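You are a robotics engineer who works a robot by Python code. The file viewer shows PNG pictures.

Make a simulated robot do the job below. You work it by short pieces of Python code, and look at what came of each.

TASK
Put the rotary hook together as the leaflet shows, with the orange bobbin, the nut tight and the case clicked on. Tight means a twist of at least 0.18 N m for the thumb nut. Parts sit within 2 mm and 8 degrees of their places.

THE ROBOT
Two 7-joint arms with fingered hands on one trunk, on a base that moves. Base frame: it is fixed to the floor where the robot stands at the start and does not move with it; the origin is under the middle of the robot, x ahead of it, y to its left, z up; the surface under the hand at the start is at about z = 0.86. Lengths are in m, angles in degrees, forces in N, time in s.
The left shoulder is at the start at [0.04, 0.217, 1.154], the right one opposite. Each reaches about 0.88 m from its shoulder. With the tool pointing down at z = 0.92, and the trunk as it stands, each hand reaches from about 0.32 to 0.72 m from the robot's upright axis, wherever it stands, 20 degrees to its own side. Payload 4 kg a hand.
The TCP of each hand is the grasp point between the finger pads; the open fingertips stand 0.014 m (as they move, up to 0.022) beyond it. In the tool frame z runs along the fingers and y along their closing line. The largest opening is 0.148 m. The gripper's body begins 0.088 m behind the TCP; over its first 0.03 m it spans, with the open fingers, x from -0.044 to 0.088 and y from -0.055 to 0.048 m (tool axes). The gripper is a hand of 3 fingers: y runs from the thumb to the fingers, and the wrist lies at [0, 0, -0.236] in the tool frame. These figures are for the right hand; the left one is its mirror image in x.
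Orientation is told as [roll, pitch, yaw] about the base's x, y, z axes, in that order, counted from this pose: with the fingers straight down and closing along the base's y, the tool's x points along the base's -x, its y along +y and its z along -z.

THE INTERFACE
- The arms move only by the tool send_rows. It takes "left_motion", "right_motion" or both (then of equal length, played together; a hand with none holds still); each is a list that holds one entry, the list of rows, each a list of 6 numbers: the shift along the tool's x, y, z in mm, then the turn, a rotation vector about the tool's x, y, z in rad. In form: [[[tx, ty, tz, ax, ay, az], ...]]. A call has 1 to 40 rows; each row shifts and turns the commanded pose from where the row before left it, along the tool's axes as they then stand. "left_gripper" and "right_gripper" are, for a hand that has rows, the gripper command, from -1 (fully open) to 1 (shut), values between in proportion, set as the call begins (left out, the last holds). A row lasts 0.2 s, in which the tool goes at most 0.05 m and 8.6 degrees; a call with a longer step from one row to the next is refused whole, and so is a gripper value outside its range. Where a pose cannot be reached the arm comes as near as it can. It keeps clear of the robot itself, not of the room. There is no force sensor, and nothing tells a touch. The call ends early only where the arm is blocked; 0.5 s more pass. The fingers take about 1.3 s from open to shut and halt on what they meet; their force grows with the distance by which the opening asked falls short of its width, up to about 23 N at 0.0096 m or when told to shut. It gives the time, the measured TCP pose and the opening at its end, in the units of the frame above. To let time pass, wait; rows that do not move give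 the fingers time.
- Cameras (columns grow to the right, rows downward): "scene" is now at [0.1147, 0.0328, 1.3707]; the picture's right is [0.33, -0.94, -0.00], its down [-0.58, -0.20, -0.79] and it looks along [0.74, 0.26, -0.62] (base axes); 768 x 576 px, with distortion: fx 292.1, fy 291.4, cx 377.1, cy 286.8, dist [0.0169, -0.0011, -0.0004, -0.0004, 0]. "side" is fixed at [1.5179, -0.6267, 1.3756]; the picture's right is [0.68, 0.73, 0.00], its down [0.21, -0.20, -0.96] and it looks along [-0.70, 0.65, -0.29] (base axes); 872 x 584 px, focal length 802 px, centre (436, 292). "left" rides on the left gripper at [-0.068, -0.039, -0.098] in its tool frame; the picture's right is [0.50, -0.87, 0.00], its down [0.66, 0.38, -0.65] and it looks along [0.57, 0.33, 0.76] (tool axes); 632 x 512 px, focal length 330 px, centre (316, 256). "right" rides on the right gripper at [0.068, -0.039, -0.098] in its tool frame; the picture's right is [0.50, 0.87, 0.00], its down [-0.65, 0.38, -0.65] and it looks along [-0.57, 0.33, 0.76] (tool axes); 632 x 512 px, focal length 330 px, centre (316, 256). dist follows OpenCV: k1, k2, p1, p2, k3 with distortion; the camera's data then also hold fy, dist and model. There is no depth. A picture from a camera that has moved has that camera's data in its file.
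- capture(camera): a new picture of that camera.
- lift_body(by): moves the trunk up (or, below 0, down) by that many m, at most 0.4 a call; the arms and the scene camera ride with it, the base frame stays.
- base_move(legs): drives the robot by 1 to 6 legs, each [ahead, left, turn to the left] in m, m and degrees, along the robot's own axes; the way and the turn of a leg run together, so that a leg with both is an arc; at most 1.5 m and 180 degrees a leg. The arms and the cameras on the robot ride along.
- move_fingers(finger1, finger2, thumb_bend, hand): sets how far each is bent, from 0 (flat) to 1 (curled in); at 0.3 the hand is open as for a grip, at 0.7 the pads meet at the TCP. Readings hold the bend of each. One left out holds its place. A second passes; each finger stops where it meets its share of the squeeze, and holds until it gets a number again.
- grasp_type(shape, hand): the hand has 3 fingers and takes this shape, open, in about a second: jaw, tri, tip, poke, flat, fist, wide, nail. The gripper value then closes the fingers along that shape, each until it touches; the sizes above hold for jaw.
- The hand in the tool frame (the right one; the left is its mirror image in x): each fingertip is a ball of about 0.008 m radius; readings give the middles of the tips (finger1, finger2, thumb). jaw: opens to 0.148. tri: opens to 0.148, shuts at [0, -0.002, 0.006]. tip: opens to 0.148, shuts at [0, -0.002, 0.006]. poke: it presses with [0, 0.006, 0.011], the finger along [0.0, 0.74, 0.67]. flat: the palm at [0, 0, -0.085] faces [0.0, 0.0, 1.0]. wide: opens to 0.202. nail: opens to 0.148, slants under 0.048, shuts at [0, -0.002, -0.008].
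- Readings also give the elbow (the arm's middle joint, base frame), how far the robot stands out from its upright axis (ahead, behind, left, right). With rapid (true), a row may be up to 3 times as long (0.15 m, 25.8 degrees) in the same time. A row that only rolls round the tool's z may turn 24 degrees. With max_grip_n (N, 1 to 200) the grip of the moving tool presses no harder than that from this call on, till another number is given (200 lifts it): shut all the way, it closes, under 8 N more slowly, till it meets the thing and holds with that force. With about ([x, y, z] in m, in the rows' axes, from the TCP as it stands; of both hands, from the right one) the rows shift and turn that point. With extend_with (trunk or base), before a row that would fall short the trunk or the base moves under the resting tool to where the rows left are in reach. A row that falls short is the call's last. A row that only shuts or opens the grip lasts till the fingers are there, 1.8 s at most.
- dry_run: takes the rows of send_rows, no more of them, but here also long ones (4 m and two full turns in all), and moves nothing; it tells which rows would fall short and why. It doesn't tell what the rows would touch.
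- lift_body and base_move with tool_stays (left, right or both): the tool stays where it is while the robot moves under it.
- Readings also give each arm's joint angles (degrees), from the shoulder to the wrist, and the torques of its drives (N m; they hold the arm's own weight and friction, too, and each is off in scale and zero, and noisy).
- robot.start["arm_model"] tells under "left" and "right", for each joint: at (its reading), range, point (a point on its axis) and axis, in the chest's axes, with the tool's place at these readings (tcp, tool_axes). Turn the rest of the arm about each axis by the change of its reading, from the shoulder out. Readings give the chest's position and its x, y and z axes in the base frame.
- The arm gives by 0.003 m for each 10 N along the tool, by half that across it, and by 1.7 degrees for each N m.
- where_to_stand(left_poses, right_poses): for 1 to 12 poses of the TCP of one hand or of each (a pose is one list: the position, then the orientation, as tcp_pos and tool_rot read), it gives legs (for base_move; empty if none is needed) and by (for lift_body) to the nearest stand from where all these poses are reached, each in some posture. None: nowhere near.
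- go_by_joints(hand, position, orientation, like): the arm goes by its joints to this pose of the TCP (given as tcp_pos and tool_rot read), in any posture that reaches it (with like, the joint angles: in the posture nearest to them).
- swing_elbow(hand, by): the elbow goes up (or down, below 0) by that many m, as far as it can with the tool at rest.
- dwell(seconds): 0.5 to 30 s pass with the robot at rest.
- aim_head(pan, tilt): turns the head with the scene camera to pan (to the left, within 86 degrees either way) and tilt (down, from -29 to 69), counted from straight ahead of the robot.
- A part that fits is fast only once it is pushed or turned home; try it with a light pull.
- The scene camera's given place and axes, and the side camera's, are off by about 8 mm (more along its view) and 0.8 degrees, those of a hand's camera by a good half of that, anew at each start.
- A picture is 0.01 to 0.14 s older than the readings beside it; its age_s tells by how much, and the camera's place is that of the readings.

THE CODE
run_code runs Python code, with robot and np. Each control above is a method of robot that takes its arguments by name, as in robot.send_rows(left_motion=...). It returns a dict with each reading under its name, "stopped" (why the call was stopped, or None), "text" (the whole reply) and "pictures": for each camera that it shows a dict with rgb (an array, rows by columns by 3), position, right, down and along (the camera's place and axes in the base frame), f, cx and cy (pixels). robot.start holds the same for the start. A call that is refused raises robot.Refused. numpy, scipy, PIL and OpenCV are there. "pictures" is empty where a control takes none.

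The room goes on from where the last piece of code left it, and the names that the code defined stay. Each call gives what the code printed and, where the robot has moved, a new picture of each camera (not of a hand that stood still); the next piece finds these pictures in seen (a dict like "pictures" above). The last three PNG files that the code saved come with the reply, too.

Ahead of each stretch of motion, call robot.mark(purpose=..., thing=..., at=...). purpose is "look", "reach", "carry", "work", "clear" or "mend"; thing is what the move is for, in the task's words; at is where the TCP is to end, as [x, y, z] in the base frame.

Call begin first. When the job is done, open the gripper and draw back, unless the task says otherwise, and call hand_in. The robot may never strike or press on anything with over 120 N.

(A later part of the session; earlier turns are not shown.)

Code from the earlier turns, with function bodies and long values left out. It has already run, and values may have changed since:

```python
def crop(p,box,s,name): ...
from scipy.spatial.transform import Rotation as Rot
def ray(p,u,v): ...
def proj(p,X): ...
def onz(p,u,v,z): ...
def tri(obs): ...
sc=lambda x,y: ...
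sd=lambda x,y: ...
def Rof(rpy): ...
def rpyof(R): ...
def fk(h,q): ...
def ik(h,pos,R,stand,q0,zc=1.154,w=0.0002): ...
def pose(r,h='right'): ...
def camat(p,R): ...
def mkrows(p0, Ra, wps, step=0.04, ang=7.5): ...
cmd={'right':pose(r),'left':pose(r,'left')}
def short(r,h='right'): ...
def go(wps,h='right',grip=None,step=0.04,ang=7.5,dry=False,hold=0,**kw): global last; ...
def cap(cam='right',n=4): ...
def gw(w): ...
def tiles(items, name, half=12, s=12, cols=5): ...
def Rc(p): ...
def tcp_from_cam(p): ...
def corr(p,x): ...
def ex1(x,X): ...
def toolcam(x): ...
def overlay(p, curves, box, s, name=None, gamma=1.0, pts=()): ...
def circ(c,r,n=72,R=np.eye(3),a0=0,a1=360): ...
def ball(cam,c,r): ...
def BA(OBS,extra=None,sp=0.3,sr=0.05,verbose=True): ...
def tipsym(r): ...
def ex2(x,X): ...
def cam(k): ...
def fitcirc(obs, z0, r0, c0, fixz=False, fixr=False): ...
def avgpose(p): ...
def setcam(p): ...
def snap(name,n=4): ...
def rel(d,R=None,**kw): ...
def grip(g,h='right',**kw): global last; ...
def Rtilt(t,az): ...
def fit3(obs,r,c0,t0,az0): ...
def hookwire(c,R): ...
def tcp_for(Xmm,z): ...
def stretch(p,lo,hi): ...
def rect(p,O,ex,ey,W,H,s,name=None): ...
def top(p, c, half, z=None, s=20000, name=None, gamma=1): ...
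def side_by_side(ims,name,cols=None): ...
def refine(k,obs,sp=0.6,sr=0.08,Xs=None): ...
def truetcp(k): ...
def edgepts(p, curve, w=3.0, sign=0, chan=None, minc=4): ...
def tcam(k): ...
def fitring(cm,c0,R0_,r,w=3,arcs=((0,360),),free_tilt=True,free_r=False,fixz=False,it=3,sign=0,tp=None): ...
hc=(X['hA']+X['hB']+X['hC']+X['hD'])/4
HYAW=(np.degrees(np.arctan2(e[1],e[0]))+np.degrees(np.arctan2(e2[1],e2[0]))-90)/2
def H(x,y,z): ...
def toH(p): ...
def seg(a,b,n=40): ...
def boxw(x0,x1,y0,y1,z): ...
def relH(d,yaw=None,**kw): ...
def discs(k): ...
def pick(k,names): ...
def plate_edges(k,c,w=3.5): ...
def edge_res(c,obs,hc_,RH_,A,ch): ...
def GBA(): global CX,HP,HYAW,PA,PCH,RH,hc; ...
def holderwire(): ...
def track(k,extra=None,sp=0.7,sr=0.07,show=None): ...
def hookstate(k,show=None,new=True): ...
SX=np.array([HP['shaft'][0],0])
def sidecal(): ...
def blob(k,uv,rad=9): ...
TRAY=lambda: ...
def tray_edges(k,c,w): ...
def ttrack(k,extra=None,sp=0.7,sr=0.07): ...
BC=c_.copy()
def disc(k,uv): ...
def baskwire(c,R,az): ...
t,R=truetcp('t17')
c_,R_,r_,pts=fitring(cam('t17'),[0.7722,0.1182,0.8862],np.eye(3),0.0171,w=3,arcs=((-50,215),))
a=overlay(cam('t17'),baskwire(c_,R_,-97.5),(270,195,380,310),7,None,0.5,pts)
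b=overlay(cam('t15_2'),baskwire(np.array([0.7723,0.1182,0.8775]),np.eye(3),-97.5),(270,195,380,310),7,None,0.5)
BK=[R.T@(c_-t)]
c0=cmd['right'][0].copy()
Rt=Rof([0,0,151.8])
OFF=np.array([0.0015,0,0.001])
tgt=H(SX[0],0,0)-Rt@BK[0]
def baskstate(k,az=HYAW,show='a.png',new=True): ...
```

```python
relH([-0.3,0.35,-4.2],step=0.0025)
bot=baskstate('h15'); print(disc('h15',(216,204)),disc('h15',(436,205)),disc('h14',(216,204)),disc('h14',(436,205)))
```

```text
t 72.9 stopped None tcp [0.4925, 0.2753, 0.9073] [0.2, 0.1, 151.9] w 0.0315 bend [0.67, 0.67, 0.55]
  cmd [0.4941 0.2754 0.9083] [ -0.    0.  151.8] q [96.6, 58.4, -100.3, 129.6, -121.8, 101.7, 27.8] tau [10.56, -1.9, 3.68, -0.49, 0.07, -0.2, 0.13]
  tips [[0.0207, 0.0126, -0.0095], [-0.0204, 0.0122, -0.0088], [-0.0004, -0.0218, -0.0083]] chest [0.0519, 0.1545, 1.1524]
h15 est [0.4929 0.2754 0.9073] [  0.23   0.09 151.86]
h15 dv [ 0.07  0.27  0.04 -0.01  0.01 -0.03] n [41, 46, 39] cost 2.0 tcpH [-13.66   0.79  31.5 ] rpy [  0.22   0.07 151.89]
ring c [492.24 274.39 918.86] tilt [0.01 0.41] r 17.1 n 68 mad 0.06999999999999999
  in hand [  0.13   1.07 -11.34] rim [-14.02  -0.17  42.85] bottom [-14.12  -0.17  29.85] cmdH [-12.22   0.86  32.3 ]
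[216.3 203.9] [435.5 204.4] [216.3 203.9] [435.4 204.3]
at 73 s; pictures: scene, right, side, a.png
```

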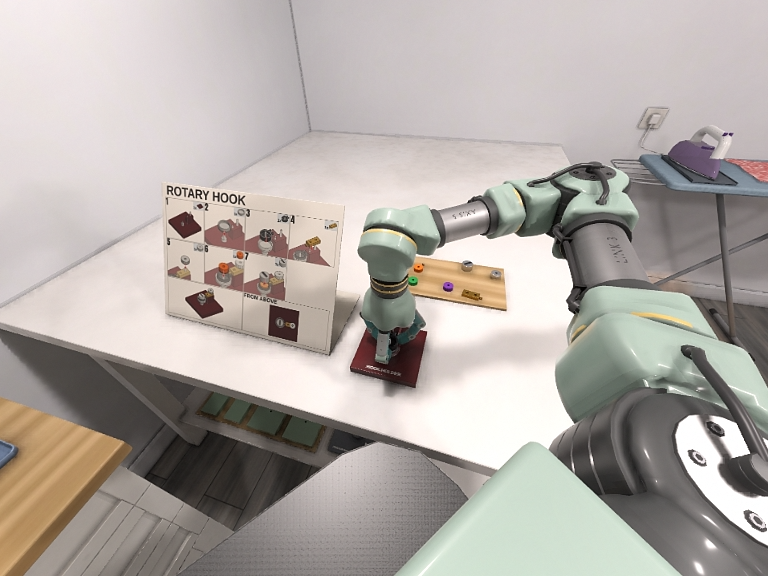

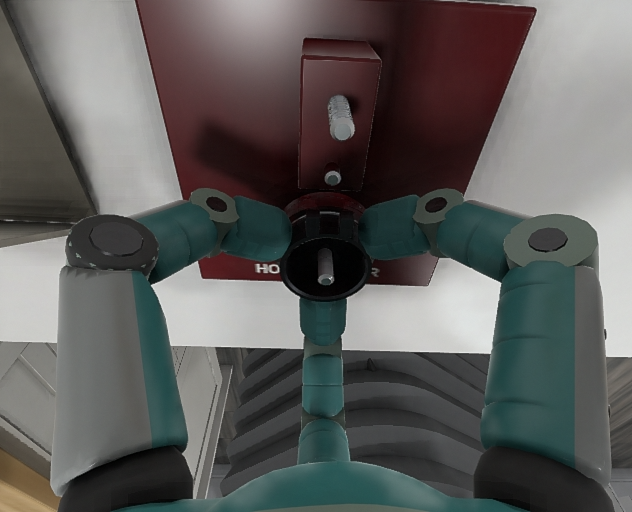

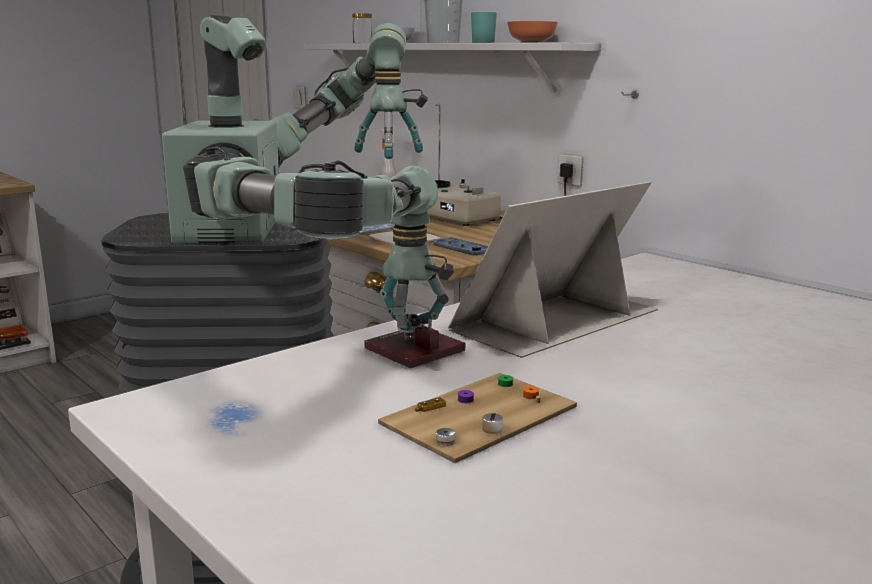

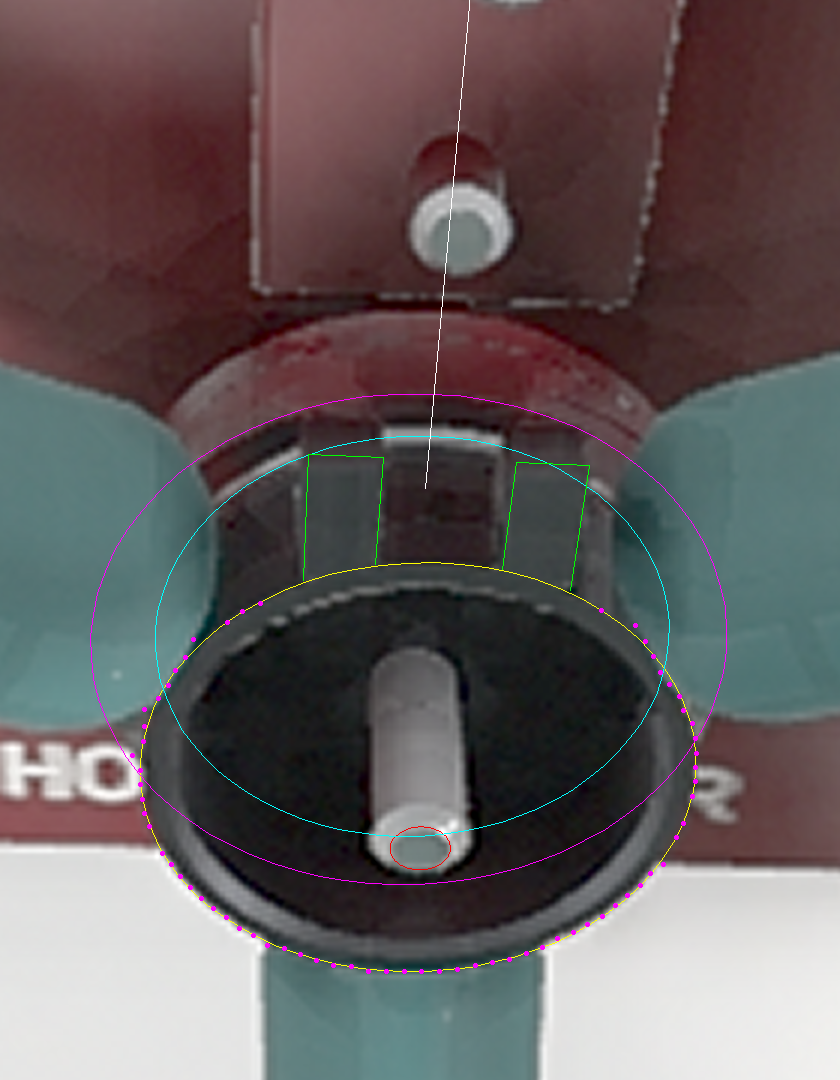

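```python
relH([-0.8,0,-2.2],step=0.0015)
bot=baskstate('h16'); print(disc('h16',(216,204)),disc('h16',(436,205)))
```

```text
t 73.8 stopped None tcp [0.4914, 0.2755, 0.9063] [0.1, 0.0, 151.9] w 0.0316 bend [0.67, 0.67, 0.55]
  cmd [0.4933 0.2754 0.9061] [ -0.    0.  151.8] q [96.7, 58.2, -101.3, 129.8, -121.9, 100.5, 28.7] tau [10.69, -2.87, 2.8, -0.26, 0.27, -0.04, 0.1]
  tips [[0.0207, 0.0126, -0.0095], [-0.0196, 0.0109, -0.0086], [-0.0004, -0.0218, -0.0083]] chest [0.0522, 0.1537, 1.1558]
h16 est [0.492  0.2762 0.9072] [  0.11  -0.01 151.93]
h16 dv [ 0.45  0.37  0.48 -0.02  0.01  0.01] n [43, 46, 39] cost 2.2 tcpH [-14.9    1.11  31.11] rpy [  0.13  -0.02 151.93]
ring c [490.73 274.86 918.36] tilt [-0.06  0.5 ] r 17.1 n 69 mad 0.061
  in hand [ -0.2    1.07 -11.24] rim [-15.55   0.27  42.35] bottom [-15.66   0.26  29.35] cmdH [-13.02   0.86  30.1 ]
[216.2 203.8] [435.8 206. ]
at 74 s; pictures: scene, side, a.png
```

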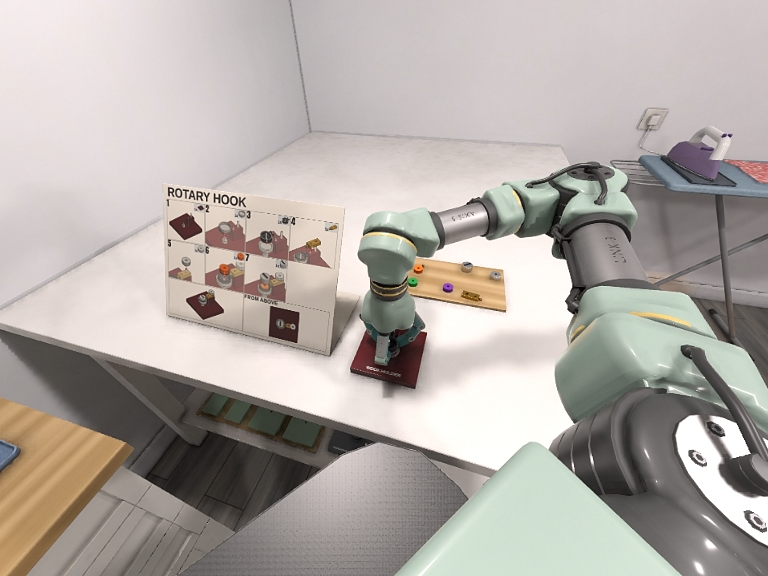

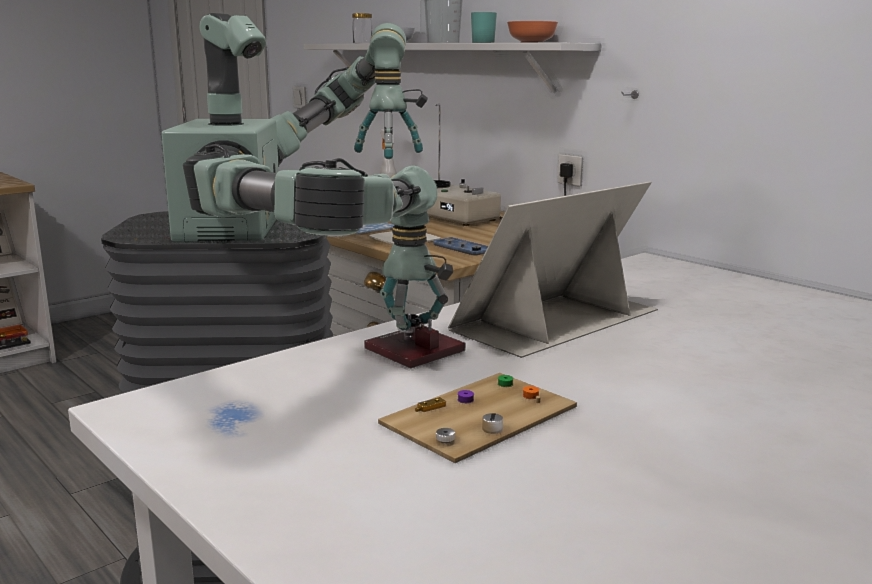

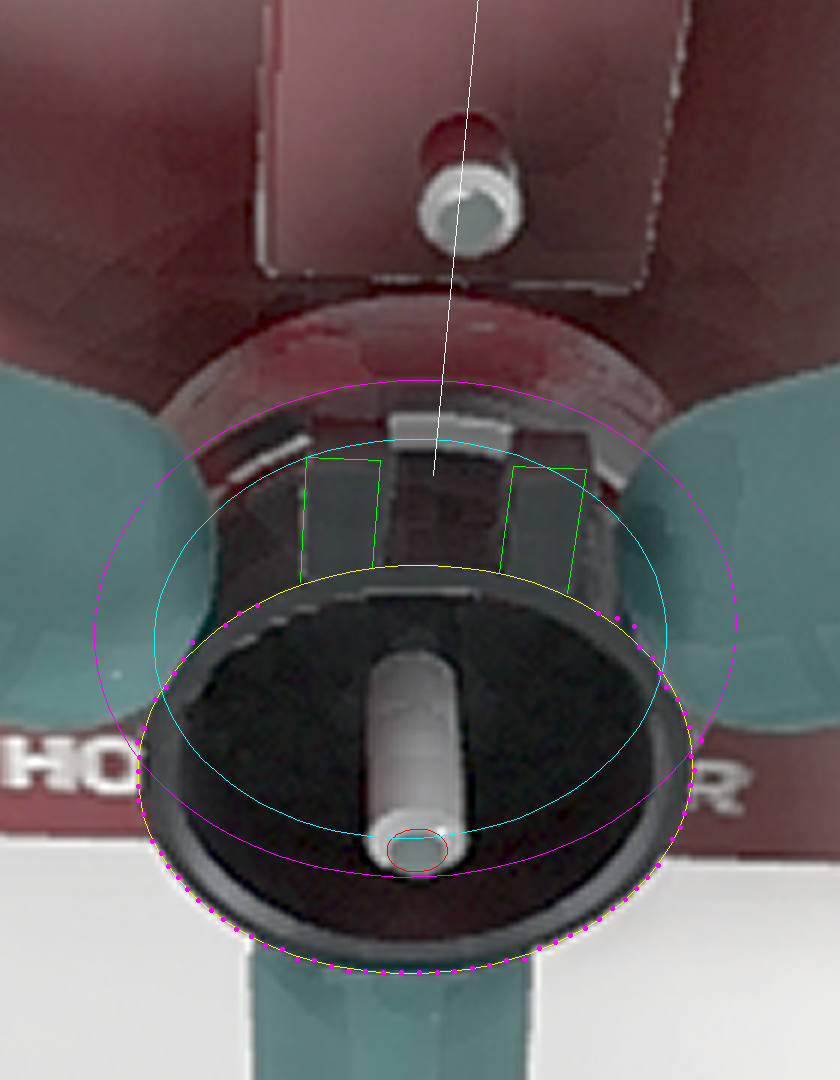

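```python
relH([0.5,-0.35,0.9])
bot=baskstate('h17',show='b.png')
if np.linalg.norm(bot[:2]-[-15.05,-0.1])<0.9:
    robot.mark(purpose="clear",thing="basket",at=(cmd['right'][0]+[0,0,0.04]).round(4).tolist())
    grip(gw(0.045))
    snap('h18',3); t,R=track('h18')
    c,Rr,r_,pts=fitring(cam('h18'),H(SX[0],0,36),np.eye(3),0.0171,w=3,arcs=((35,325),)); print(toH(c))
    overlay(cam('h18'),baskwire(c,Rr,HYAW)+[(circ(H(SX[0],0,30),0.0212),'magenta'),(seg(H(0,0,31),H(50,0,31),2),'white')],(256,140,396,320),6,'a.png',0.5,pts)
```

```text
t 74.5 stopped None tcp [0.4918, 0.2754, 0.9063] [0.2, 0.0, 151.9] w 0.0316 bend [0.67, 0.67, 0.55]
  cmd [0.4938 0.275  0.907 ] [ -0.   -0.  151.8] q [96.8, 58.2, -101.4, 129.6, -121.8, 100.5, 28.5] tau [11.13, -1.62, 3.2, -0.37, 0.04, -0.11, 0.09]
  tips [[0.0207, 0.0126, -0.0095], [-0.0196, 0.0109, -0.0086], [-0.0004, -0.0218, -0.0083]] chest [0.0523, 0.1537, 1.1557]
h17 est [0.4924 0.2761 0.9072] [  0.21  -0.01 151.95]
h17 dv [ 0.45  0.3   0.5  -0.02  0.01 -0.  ] n [43, 46, 40] cost 2.2 tcpH [-14.43   1.07  31.06] rpy [  0.23  -0.02 151.96]
ring c [491.26 274.88 918.34] tilt [-0.22  0.6 ] r 17.1 n 72 mad 0.072
  in hand [ -0.17   1.   -11.26] rim [-15.01   0.3   42.33] bottom [-15.15   0.24  29.33] cmdH [-12.52   0.51  31.  ]
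t 75.7 stopped None tcp [0.4917, 0.2754, 0.9073] [0.2, 0.1, 151.9] w 0.0475 bend [0.62, 0.61, 0.5]
  cmd [0.4938 0.275  0.907 ] [ -0.   -0.  151.8] q [96.8, 58.3, -101.4, 129.7, -121.9, 100.5, 28.5] tau [11.0, -2.4, 3.85, -0.09, 0.09, -0.1, 0.13]
  tips [[0.0256, 0.0146, -0.0091], [-0.0269, 0.0169, -0.0079], [0.0002, -0.0303, -0.0083]] chest [0.0525, 0.1537, 1.1557]
h18 est [0.4924 0.2755 0.9071] [  0.24   0.06 151.93]
h18 dv [ 0.01 -0.14  0.47  0.   -0.01 -0.  ] n [49, 45, 39] cost 1.9 tcpH [-14.11   0.94  30.67] rpy [  0.23   0.06 151.92]
ring c [491.37 274.46 912.09] tilt [-0.21 -0.62] r 17.1 n 61 mad 0.072
[-14.8972  -0.1121  36.0745]
at 76 s; pictures: scene, right, side, b.png, a.png
```

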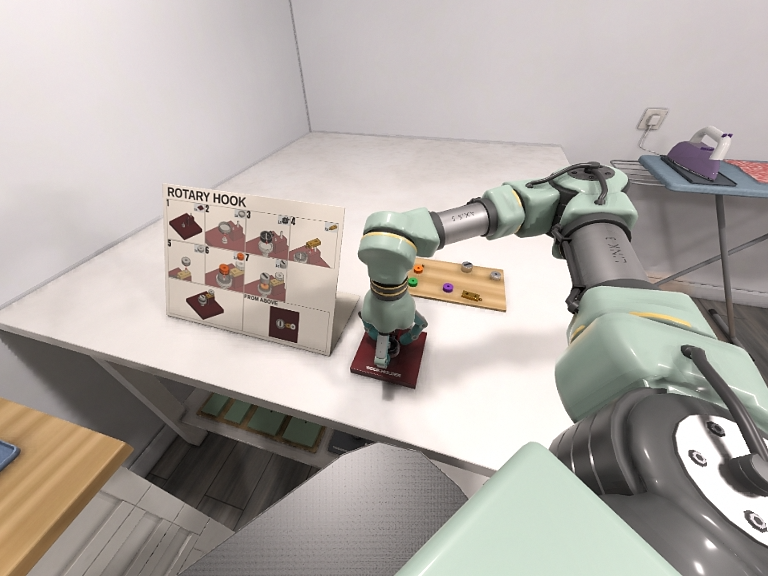

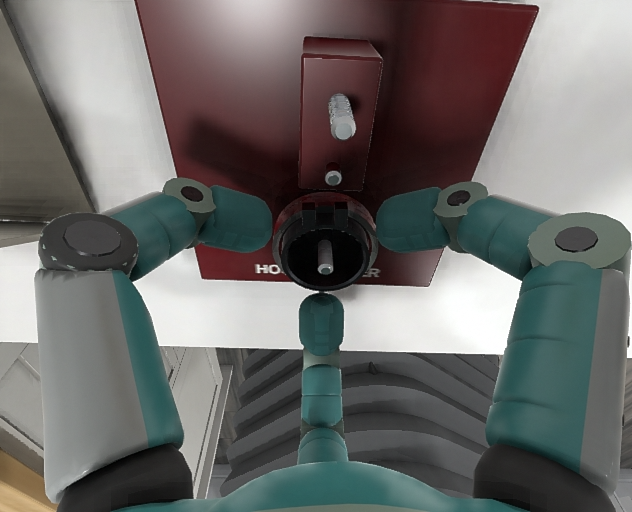

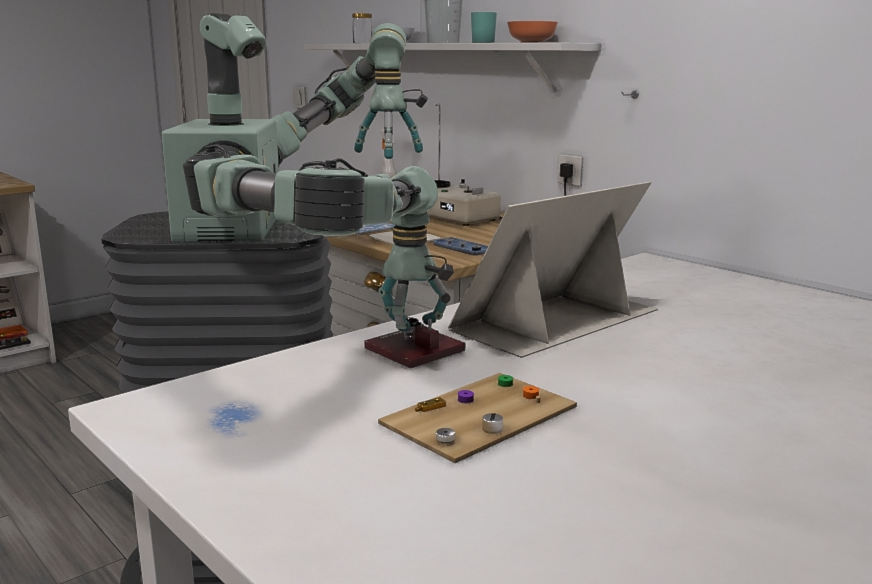

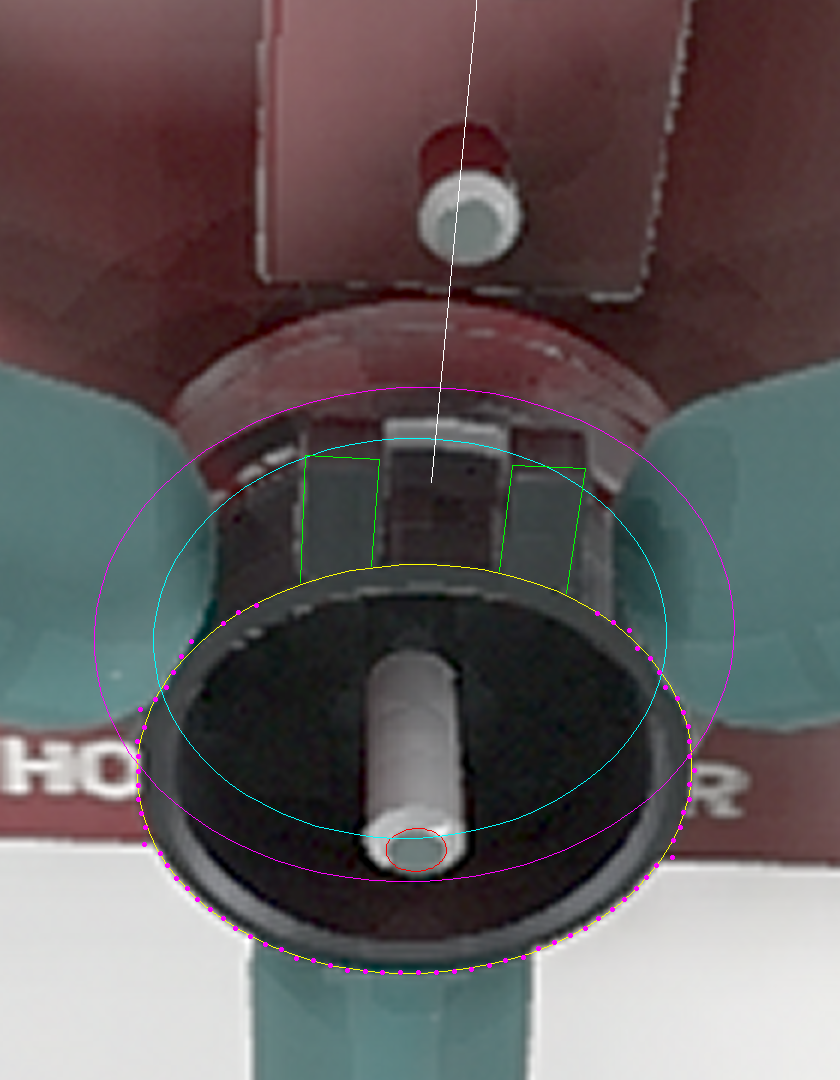

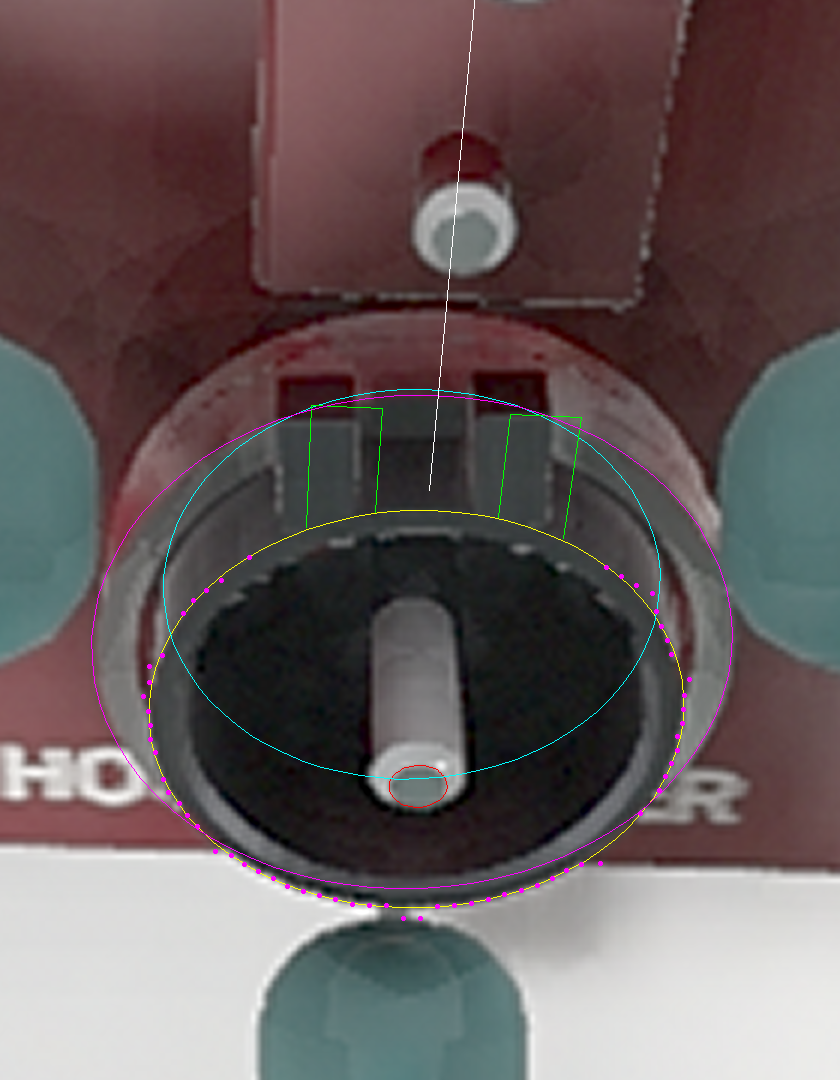

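```python
robot.mark(purpose="mend",thing="basket",at=truetcp('h18')[0].round(4).tolist())
def baskwire(c,R,az):
    Rz=R@Rot.from_euler('z',az,degrees=True).as_matrix(); up=R[:,2]
    W=[(circ(c,0.0171,R=R),'yellow'),(circ(c+up*0.0055,0.0018,R=R),'red')]
    for s_ in(1,-1): W.append((c+np.array([[16.8,3.3*s_,0],[23.6,3.3*s_,0],[23.6,7.7*s_,0],[15.5,7.7*s_,0]])/1000@Rz.T,'lime'))
    return W
def baskview(k,show='a.png'):
    snap(k,3); t,R=track(k)
    c,Rr,r_,pts=fitring(cam(k),H(SX[0],0,36),np.eye(3),0.0171,w=3,arcs=((35,325),)); print(toH(c))
    return overlay(cam(k),baskwire(c,Rr,HYAW)+[(seg(H(0,0,31),H(50,0,31),2),'white')],(256,160,396,310),6,show,0.5)
relH([-0.3,-0.3,1.0])
grip(gw(0.027),max_grip_n=4)
baskview('h19');
```

```text
t 76.3 stopped None tcp [0.4915, 0.2741, 0.9068] [0.2, 0.1, 151.9] w 0.0473 bend [0.62, 0.62, 0.5]
  cmd [0.4935 0.2747 0.908 ] [ -0.    0.  151.8] q [96.9, 58.3, -101.4, 129.7, -121.9, 100.6, 28.5] tau [11.13, -1.73, 3.99, -0.49, 0.18, -0.07, 0.14]
  tips [[0.0256, 0.0146, -0.0091], [-0.0254, 0.0146, -0.0083], [0.0002, -0.0303, -0.0083]] chest [0.0525, 0.1537, 1.1557]
t 77.3 stopped None tcp [0.491, 0.2739, 0.9071] [0.2, 0.0, 151.9] w 0.0339 bend [0.67, 0.65, 0.54]
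  cmd [0.4935 0.2747 0.908 ] [ -0.    0.  151.8] q [96.9, 58.3, -101.3, 129.8, -121.8, 100.6, 28.5] tau [11.17, -2.38, 3.67, -0.52, -0.37, -0.21, 0.22]
  tips [[0.0218, 0.0118, -0.0089], [-0.0223, 0.0125, -0.0075], [0.0002, -0.0237, -0.009]] chest [0.0522, 0.1537, 1.1557]
h19 est [0.4911 0.2744 0.9074] [  0.24  -0.06 151.89]
h19 dv [-0.46 -0.22 -0.7   0.02  0.   -0.01] n [50, 45, 41] cost 2.3 tcpH [-14.51   0.34  31.7 ] rpy [  0.22  -0.04 151.9 ]
ring c [491.71 274.62 912.15] tilt [-0.43  0.89] r 17.1 n 56 mad 0.072
[-14.56     0.0505  36.1328]
at 77 s; pictures: scene, right, side, a.png
```

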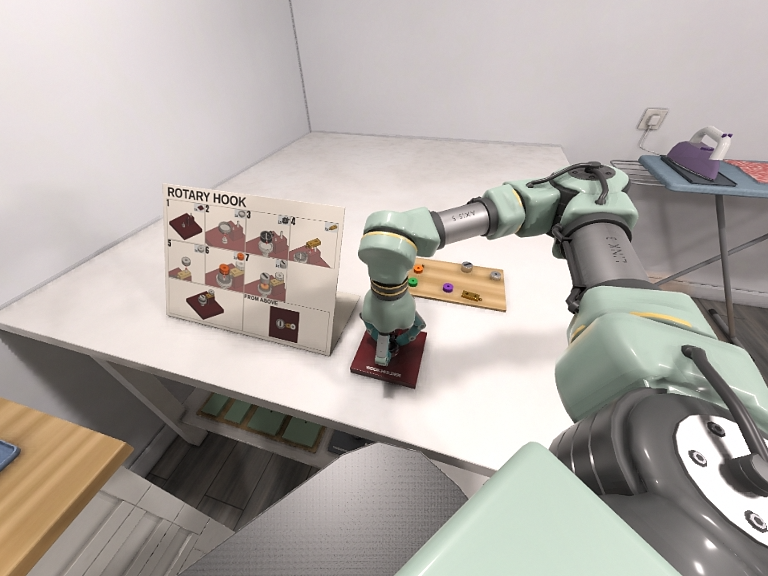

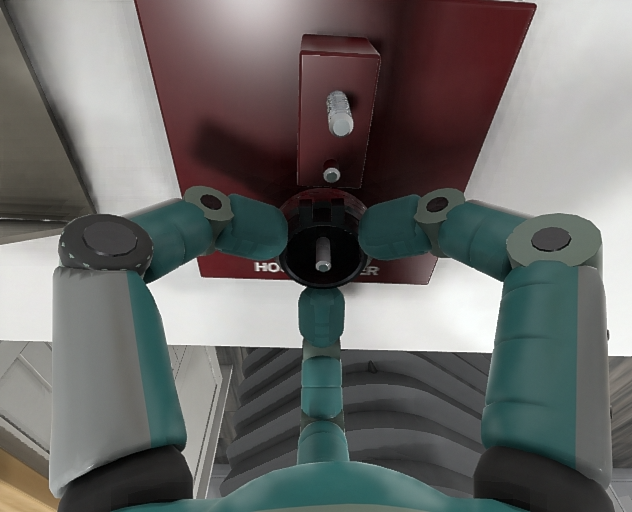

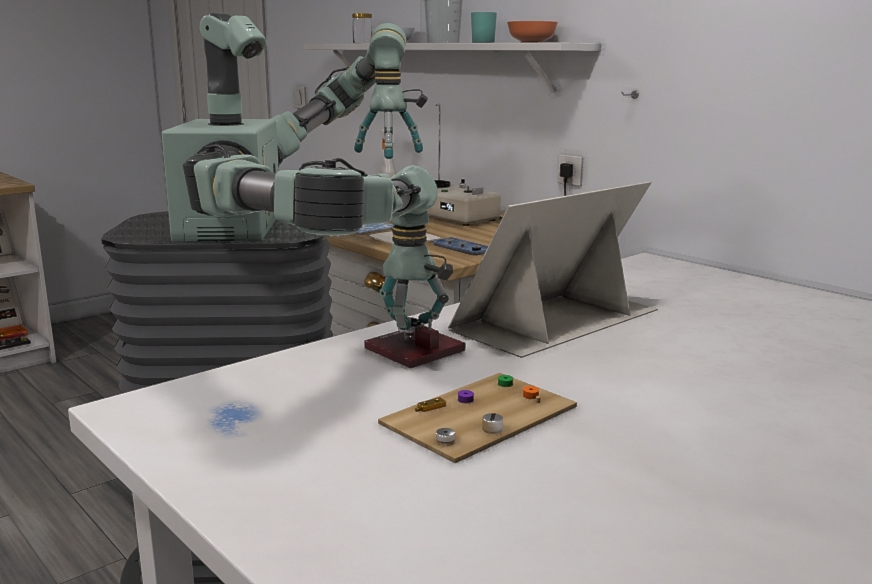

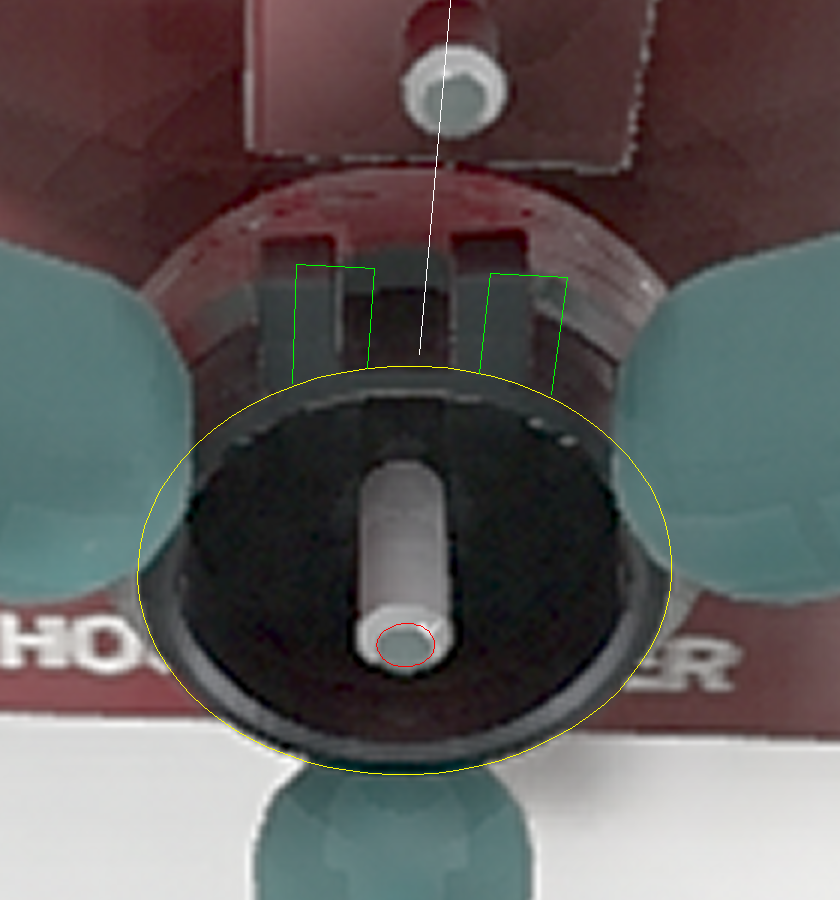

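```python
relH([0,0,0],yaw=-4.8,ang=2.5)
baskview('h20');
```

```text
t 78.3 stopped None tcp [0.4914, 0.2736, 0.9069] [0.5, -0.1, 147.1] w 0.0324 bend [0.67, 0.65, 0.55]
  cmd [0.4935 0.2747 0.908 ] [ -0.  -0. 147.] q [96.2, 58.4, -100.6, 129.6, -122.0, 101.2, 32.9] tau [10.55, -1.22, 3.55, -0.97, -0.43, -0.16, 0.19]
  tips [[0.0195, 0.0113, -0.009], [-0.0222, 0.0126, -0.0081], [0.0003, -0.0231, -0.009]] chest [0.0518, 0.1536, 1.1557]
h20 est [0.4914 0.2743 0.9072] [  0.46  -0.05 147.08]
h20 dv [-0.32  0.32 -0.28  0.01 -0.01 -0.02] n [49, 50, 44] cost 1.9 tcpH [-14.87   0.03  31.58] rpy [  0.44  -0.05 147.09]
ring c [489.46 274.33 911.11] tilt [-0.43 -2.85] r 17.1 n 59 mad 0.1
[-16.8038  -0.2762  35.0949]
at 78 s; pictures: scene, right, side, a.png
```

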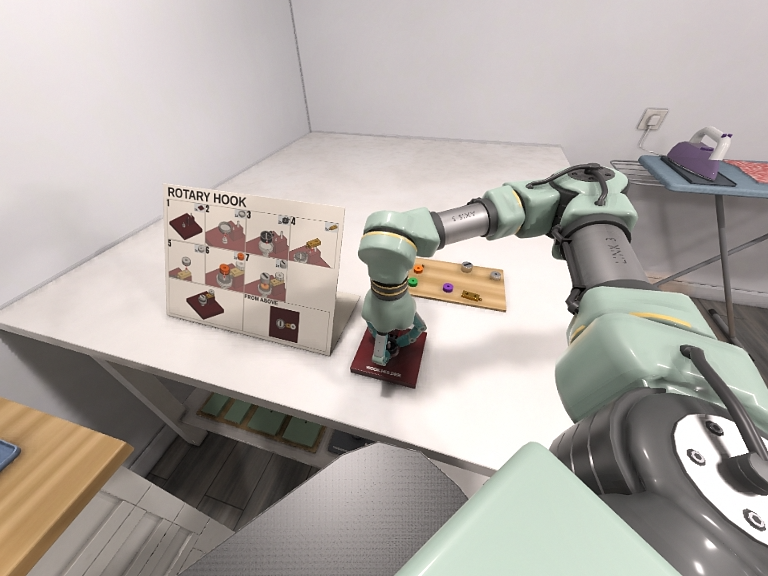

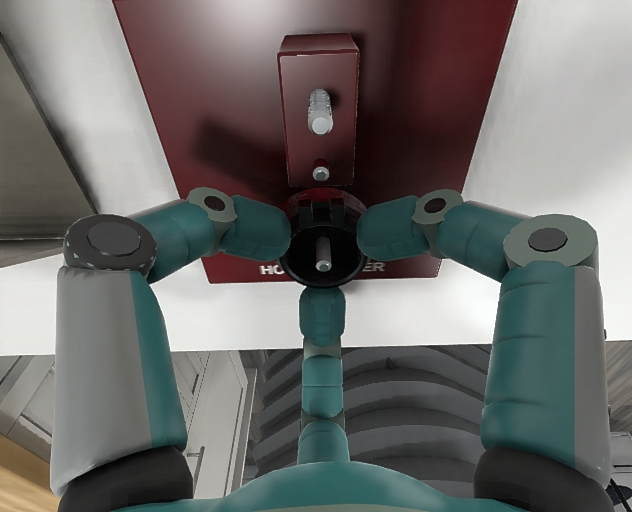

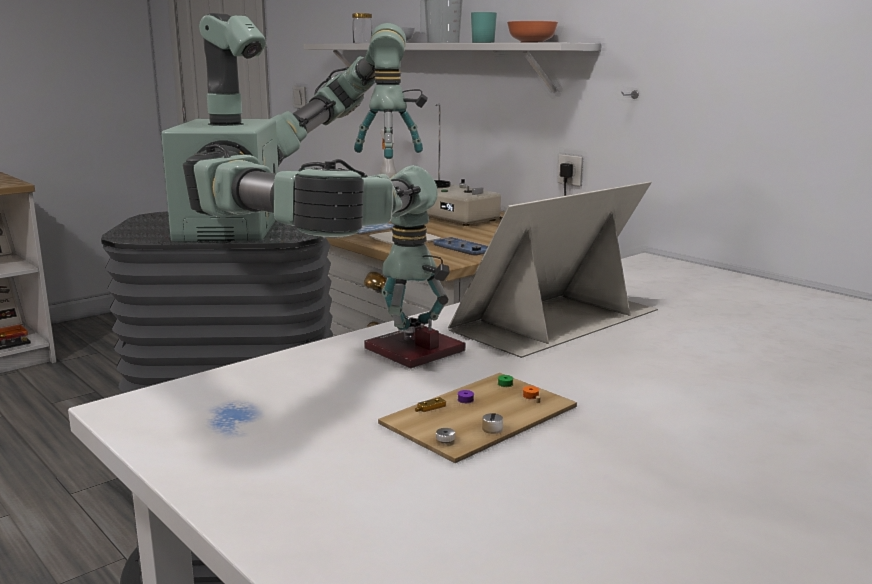

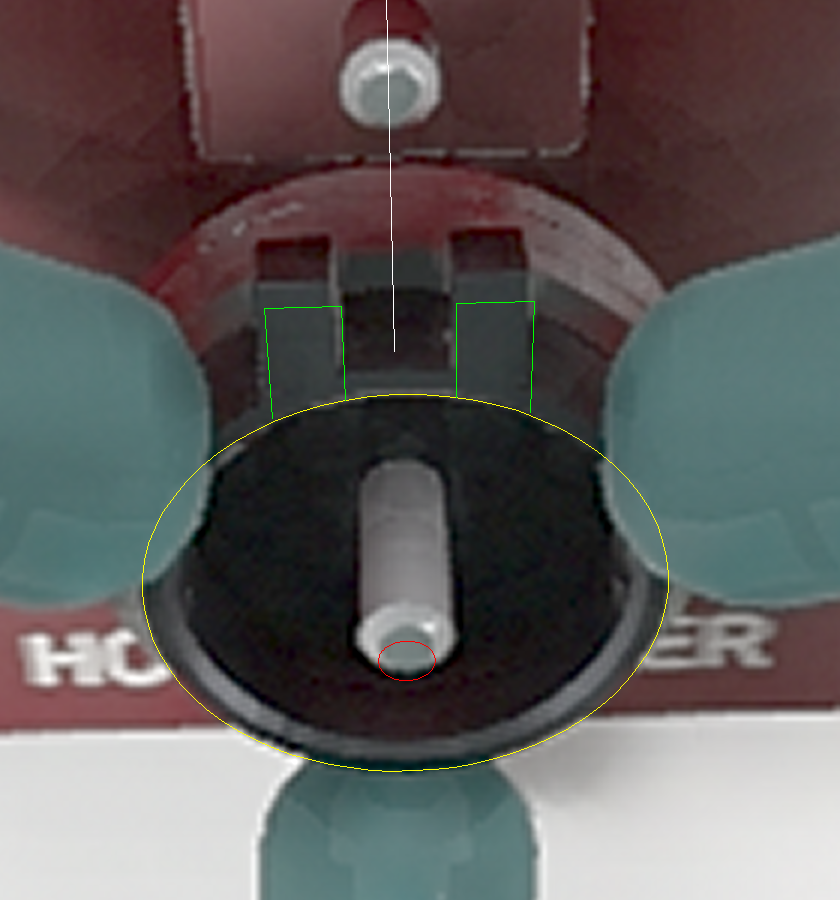

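```python
robot.mark(purpose="clear",thing="basket",at=(cmd['right'][0]+[0,0,0.05]).round(4).tolist())
grip(gw(0.044),max_grip_n=8)
c0=cmd['right'][0].copy(); Rk=cmd['right'][1]
go([(c0+[0,0,0.015],Rk,0.008),(c0+[0,0,0.045],Rof([0,0,150]),0.015)])
baskview('h21')
def tp2w(c,half,s,x,y,z): return np.array([c[0]-half+x/s,c[1]+half-y/s,z])
b1=tp2w([0.715,0.112],0.035,8000,268.5,269.5,0.8725); b2=tp2w([0.715,0.112],0.035,8000,298.5,111.5,0.8725)
BRC=(b1+b2)/2; BRA=np.degrees(np.arctan2(*(b1-b2)[1::-1])); print(BRC,BRA,np.linalg.norm(b1-b2))
psi=BRA+360; Rb=Rof([0,0,psi]); gp=BRC+Rb[:,1]*0.008; print(psi,gp)
WP=[([0.54,0.255,0.972],Rof([0,0,170])),([0.69,0.145,0.955],Rof([0,0,245])),(np.r_[gp[:2],0.915]+[0.002,0,0.001],Rb,0.022)]
go(WP,ang=8.4,dry=True)
```

```text
t 79.7 stopped None tcp [0.4919, 0.2741, 0.9066] [0.5, -0.1, 147.1] w 0.0427 bend [0.62, 0.62, 0.51]
  cmd [0.4935 0.2747 0.908 ] [ -0.  -0. 147.] q [96.2, 58.3, -100.6, 129.6, -122.0, 101.2, 33.0] tau [10.99, -2.91, 3.77, 0.12, 0.11, -0.17, 0.13]
  tips [[0.0261, 0.0152, -0.0074], [-0.0259, 0.015, -0.0077], [0.0002, -0.0298, -0.0079]] chest [0.0525, 0.1537, 1.1557]
t 81.0 stopped None tcp [0.49, 0.2742, 0.9513] [0.3, 0.0, 150.1] w 0.0432 bend [0.62, 0.62, 0.51]
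  cmd [0.4935 0.2747 0.953 ] [ -0.   0. 150.] q [102.1, 58.4, -98.4, 129.5, -117.4, 106.1, 27.1] tau [11.39, -3.67, 3.95, -1.14, 0.17, -0.06, 0.13]
  tips [[0.0261, 0.0152, -0.0074], [-0.0259, 0.015, -0.0077], [0.0002, -0.0298, -0.0079]] chest [0.0523, 0.1537, 1.1557]
h21 est [0.4911 0.2743 0.952 ] [  0.25  -0.05 150.06]
h21 dv [-0.71 -0.03 -0.    0.   -0.01 -0.02] n [37, 48, 49] cost 1.9 tcpH [-15.16   0.48  75.99] rpy [  0.24  -0.06 150.07]
ring c [490.89 274.45 911.81] tilt [-0.12  0.1 ] r 17.1 n 65 mad 0.12
[-15.3746  -0.1298  35.7961]
[0.7154 0.1232 0.8725] -100.75096699318783 0.020102860492974627
259.24903300681217 [0.7233 0.1217 0.8725]
15 every row is in reach
right fingertips at the last pose, as now bent (base frame): [[0.743, 0.144, 0.923], [0.733, 0.093, 0.923], [0.694, 0.127, 0.923]]
at 81 s; pictures: scene, right, side, a.png
```

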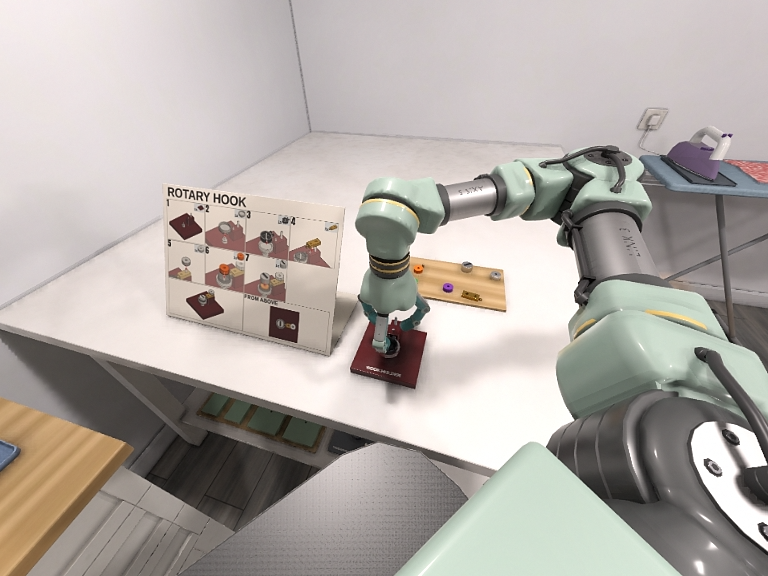

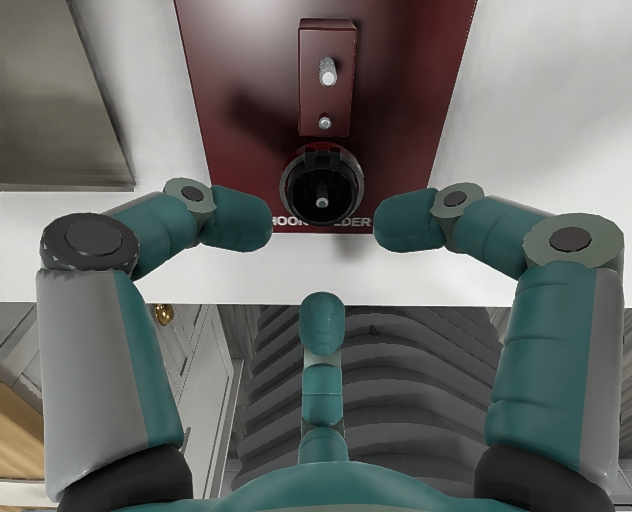

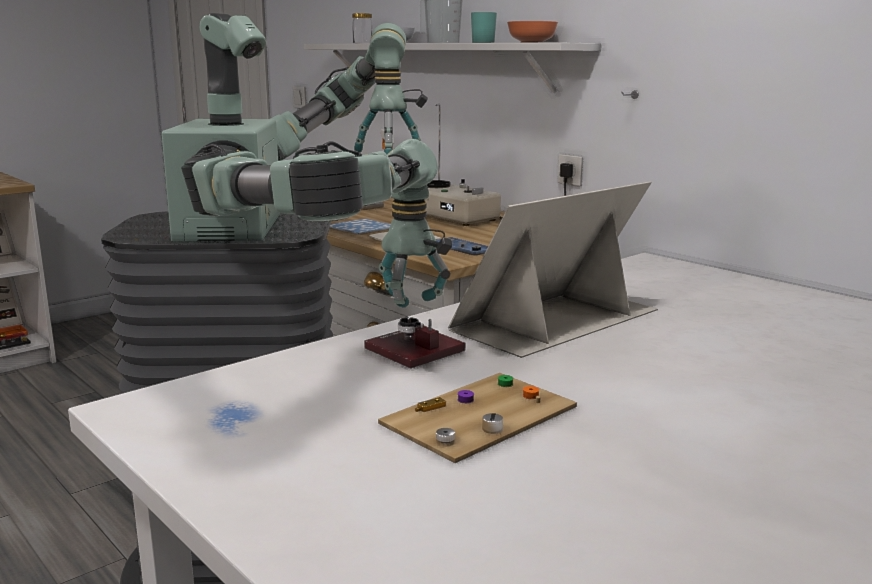

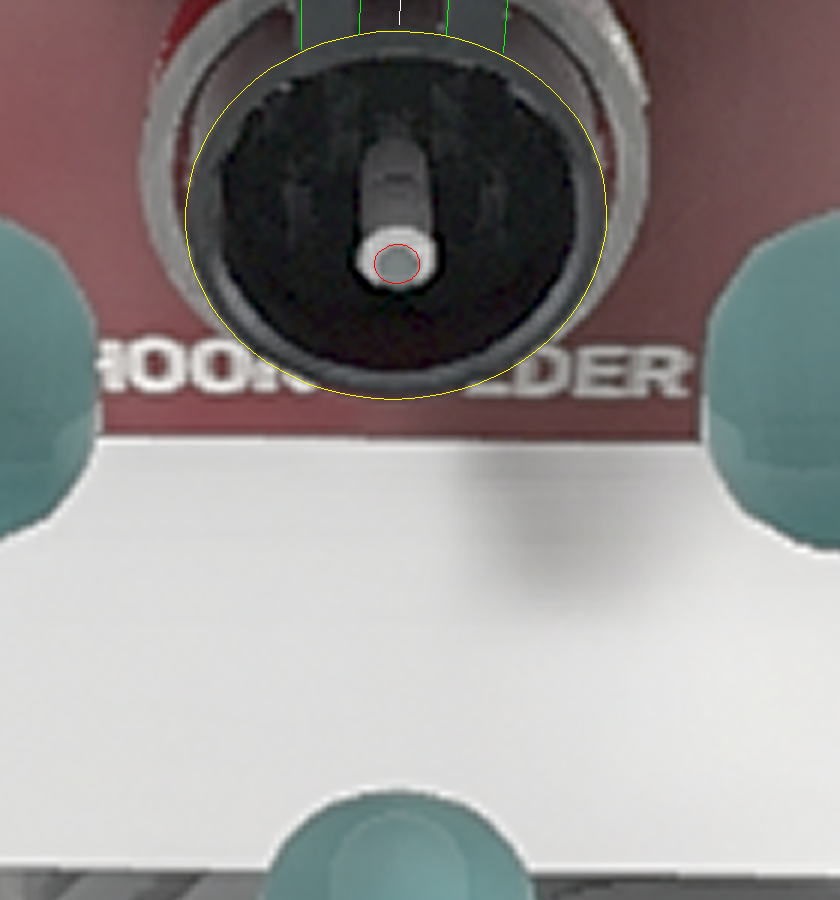

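```python
robot.mark(purpose="reach",thing="finger plate",at=[round(gp[0],4),round(gp[1],4),0.868])
go(WP,ang=8.4,grip=gw(0.039))
snap('t18',4); t,R=ttrack('t18')
def brasswire(c,R):
    # c: middle of the top face, R: x towards the nose
    f=lambda P:c+np.array(P,float)/1000@R.T
    return [(f([[20,9,0],[-20,9,0],[-20,-9,0],[20,-9,0],[20,9,0]]),'red'),(circ(f([10,0,0]),0.00325,R=R),'red'),(circ(f([-10,0,0]),0.0039,R=R),'red'),
            (f([[20,9,-8],[-20,9,-8],[-20,-9,-8],[20,-9,-8],[20,9,-8]]),'cyan'),(f([[20,2,-3],[27,2,-3],[27,-2,-3],[20,-2,-3]]),'red')]
Rzz=lambda a:Rot.from_euler('z',a,degrees=True).as_matrix()
overlay(cam('t18'),brasswire(BRC,Rzz(BRA)),(220,130,400,310),6,'a.png',0.8);
```

```text
t 85.3 stopped None tcp [0.7227, 0.1214, 0.9156] [0.1, -0.1, -100.6] w 0.0384 bend [0.64, 0.63, 0.53]
  cmd [0.7253 0.1217 0.916 ] [   0.     0.  -100.8] q [111.9, 80.1, -116.7, 94.9, -118.7, 102.0, -137.0] tau [8.71, -7.96, 4.71, -0.59, 0.13, -0.05, 0.1]
  tips [[0.0237, 0.0145, -0.0075], [-0.0238, 0.0151, -0.0079], [-0.0001, -0.0271, -0.0084]] chest [0.0518, 0.1536, 1.1563]
t18 est [0.7225 0.1216 0.9155] [   0.09   -0.16 -100.62]
t18 dv [ 0.61 -0.6   0.24 -0.01 -0.03  0.01] n [28, 47, 29] 1 cost 2.4 tcp [722.94 122.09 914.94] rpy [   0.08   -0.17 -100.65] cmd-tcp [ 2.36 -0.39  1.06]
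at 85 s; pictures: scene, right, side, a.png
```

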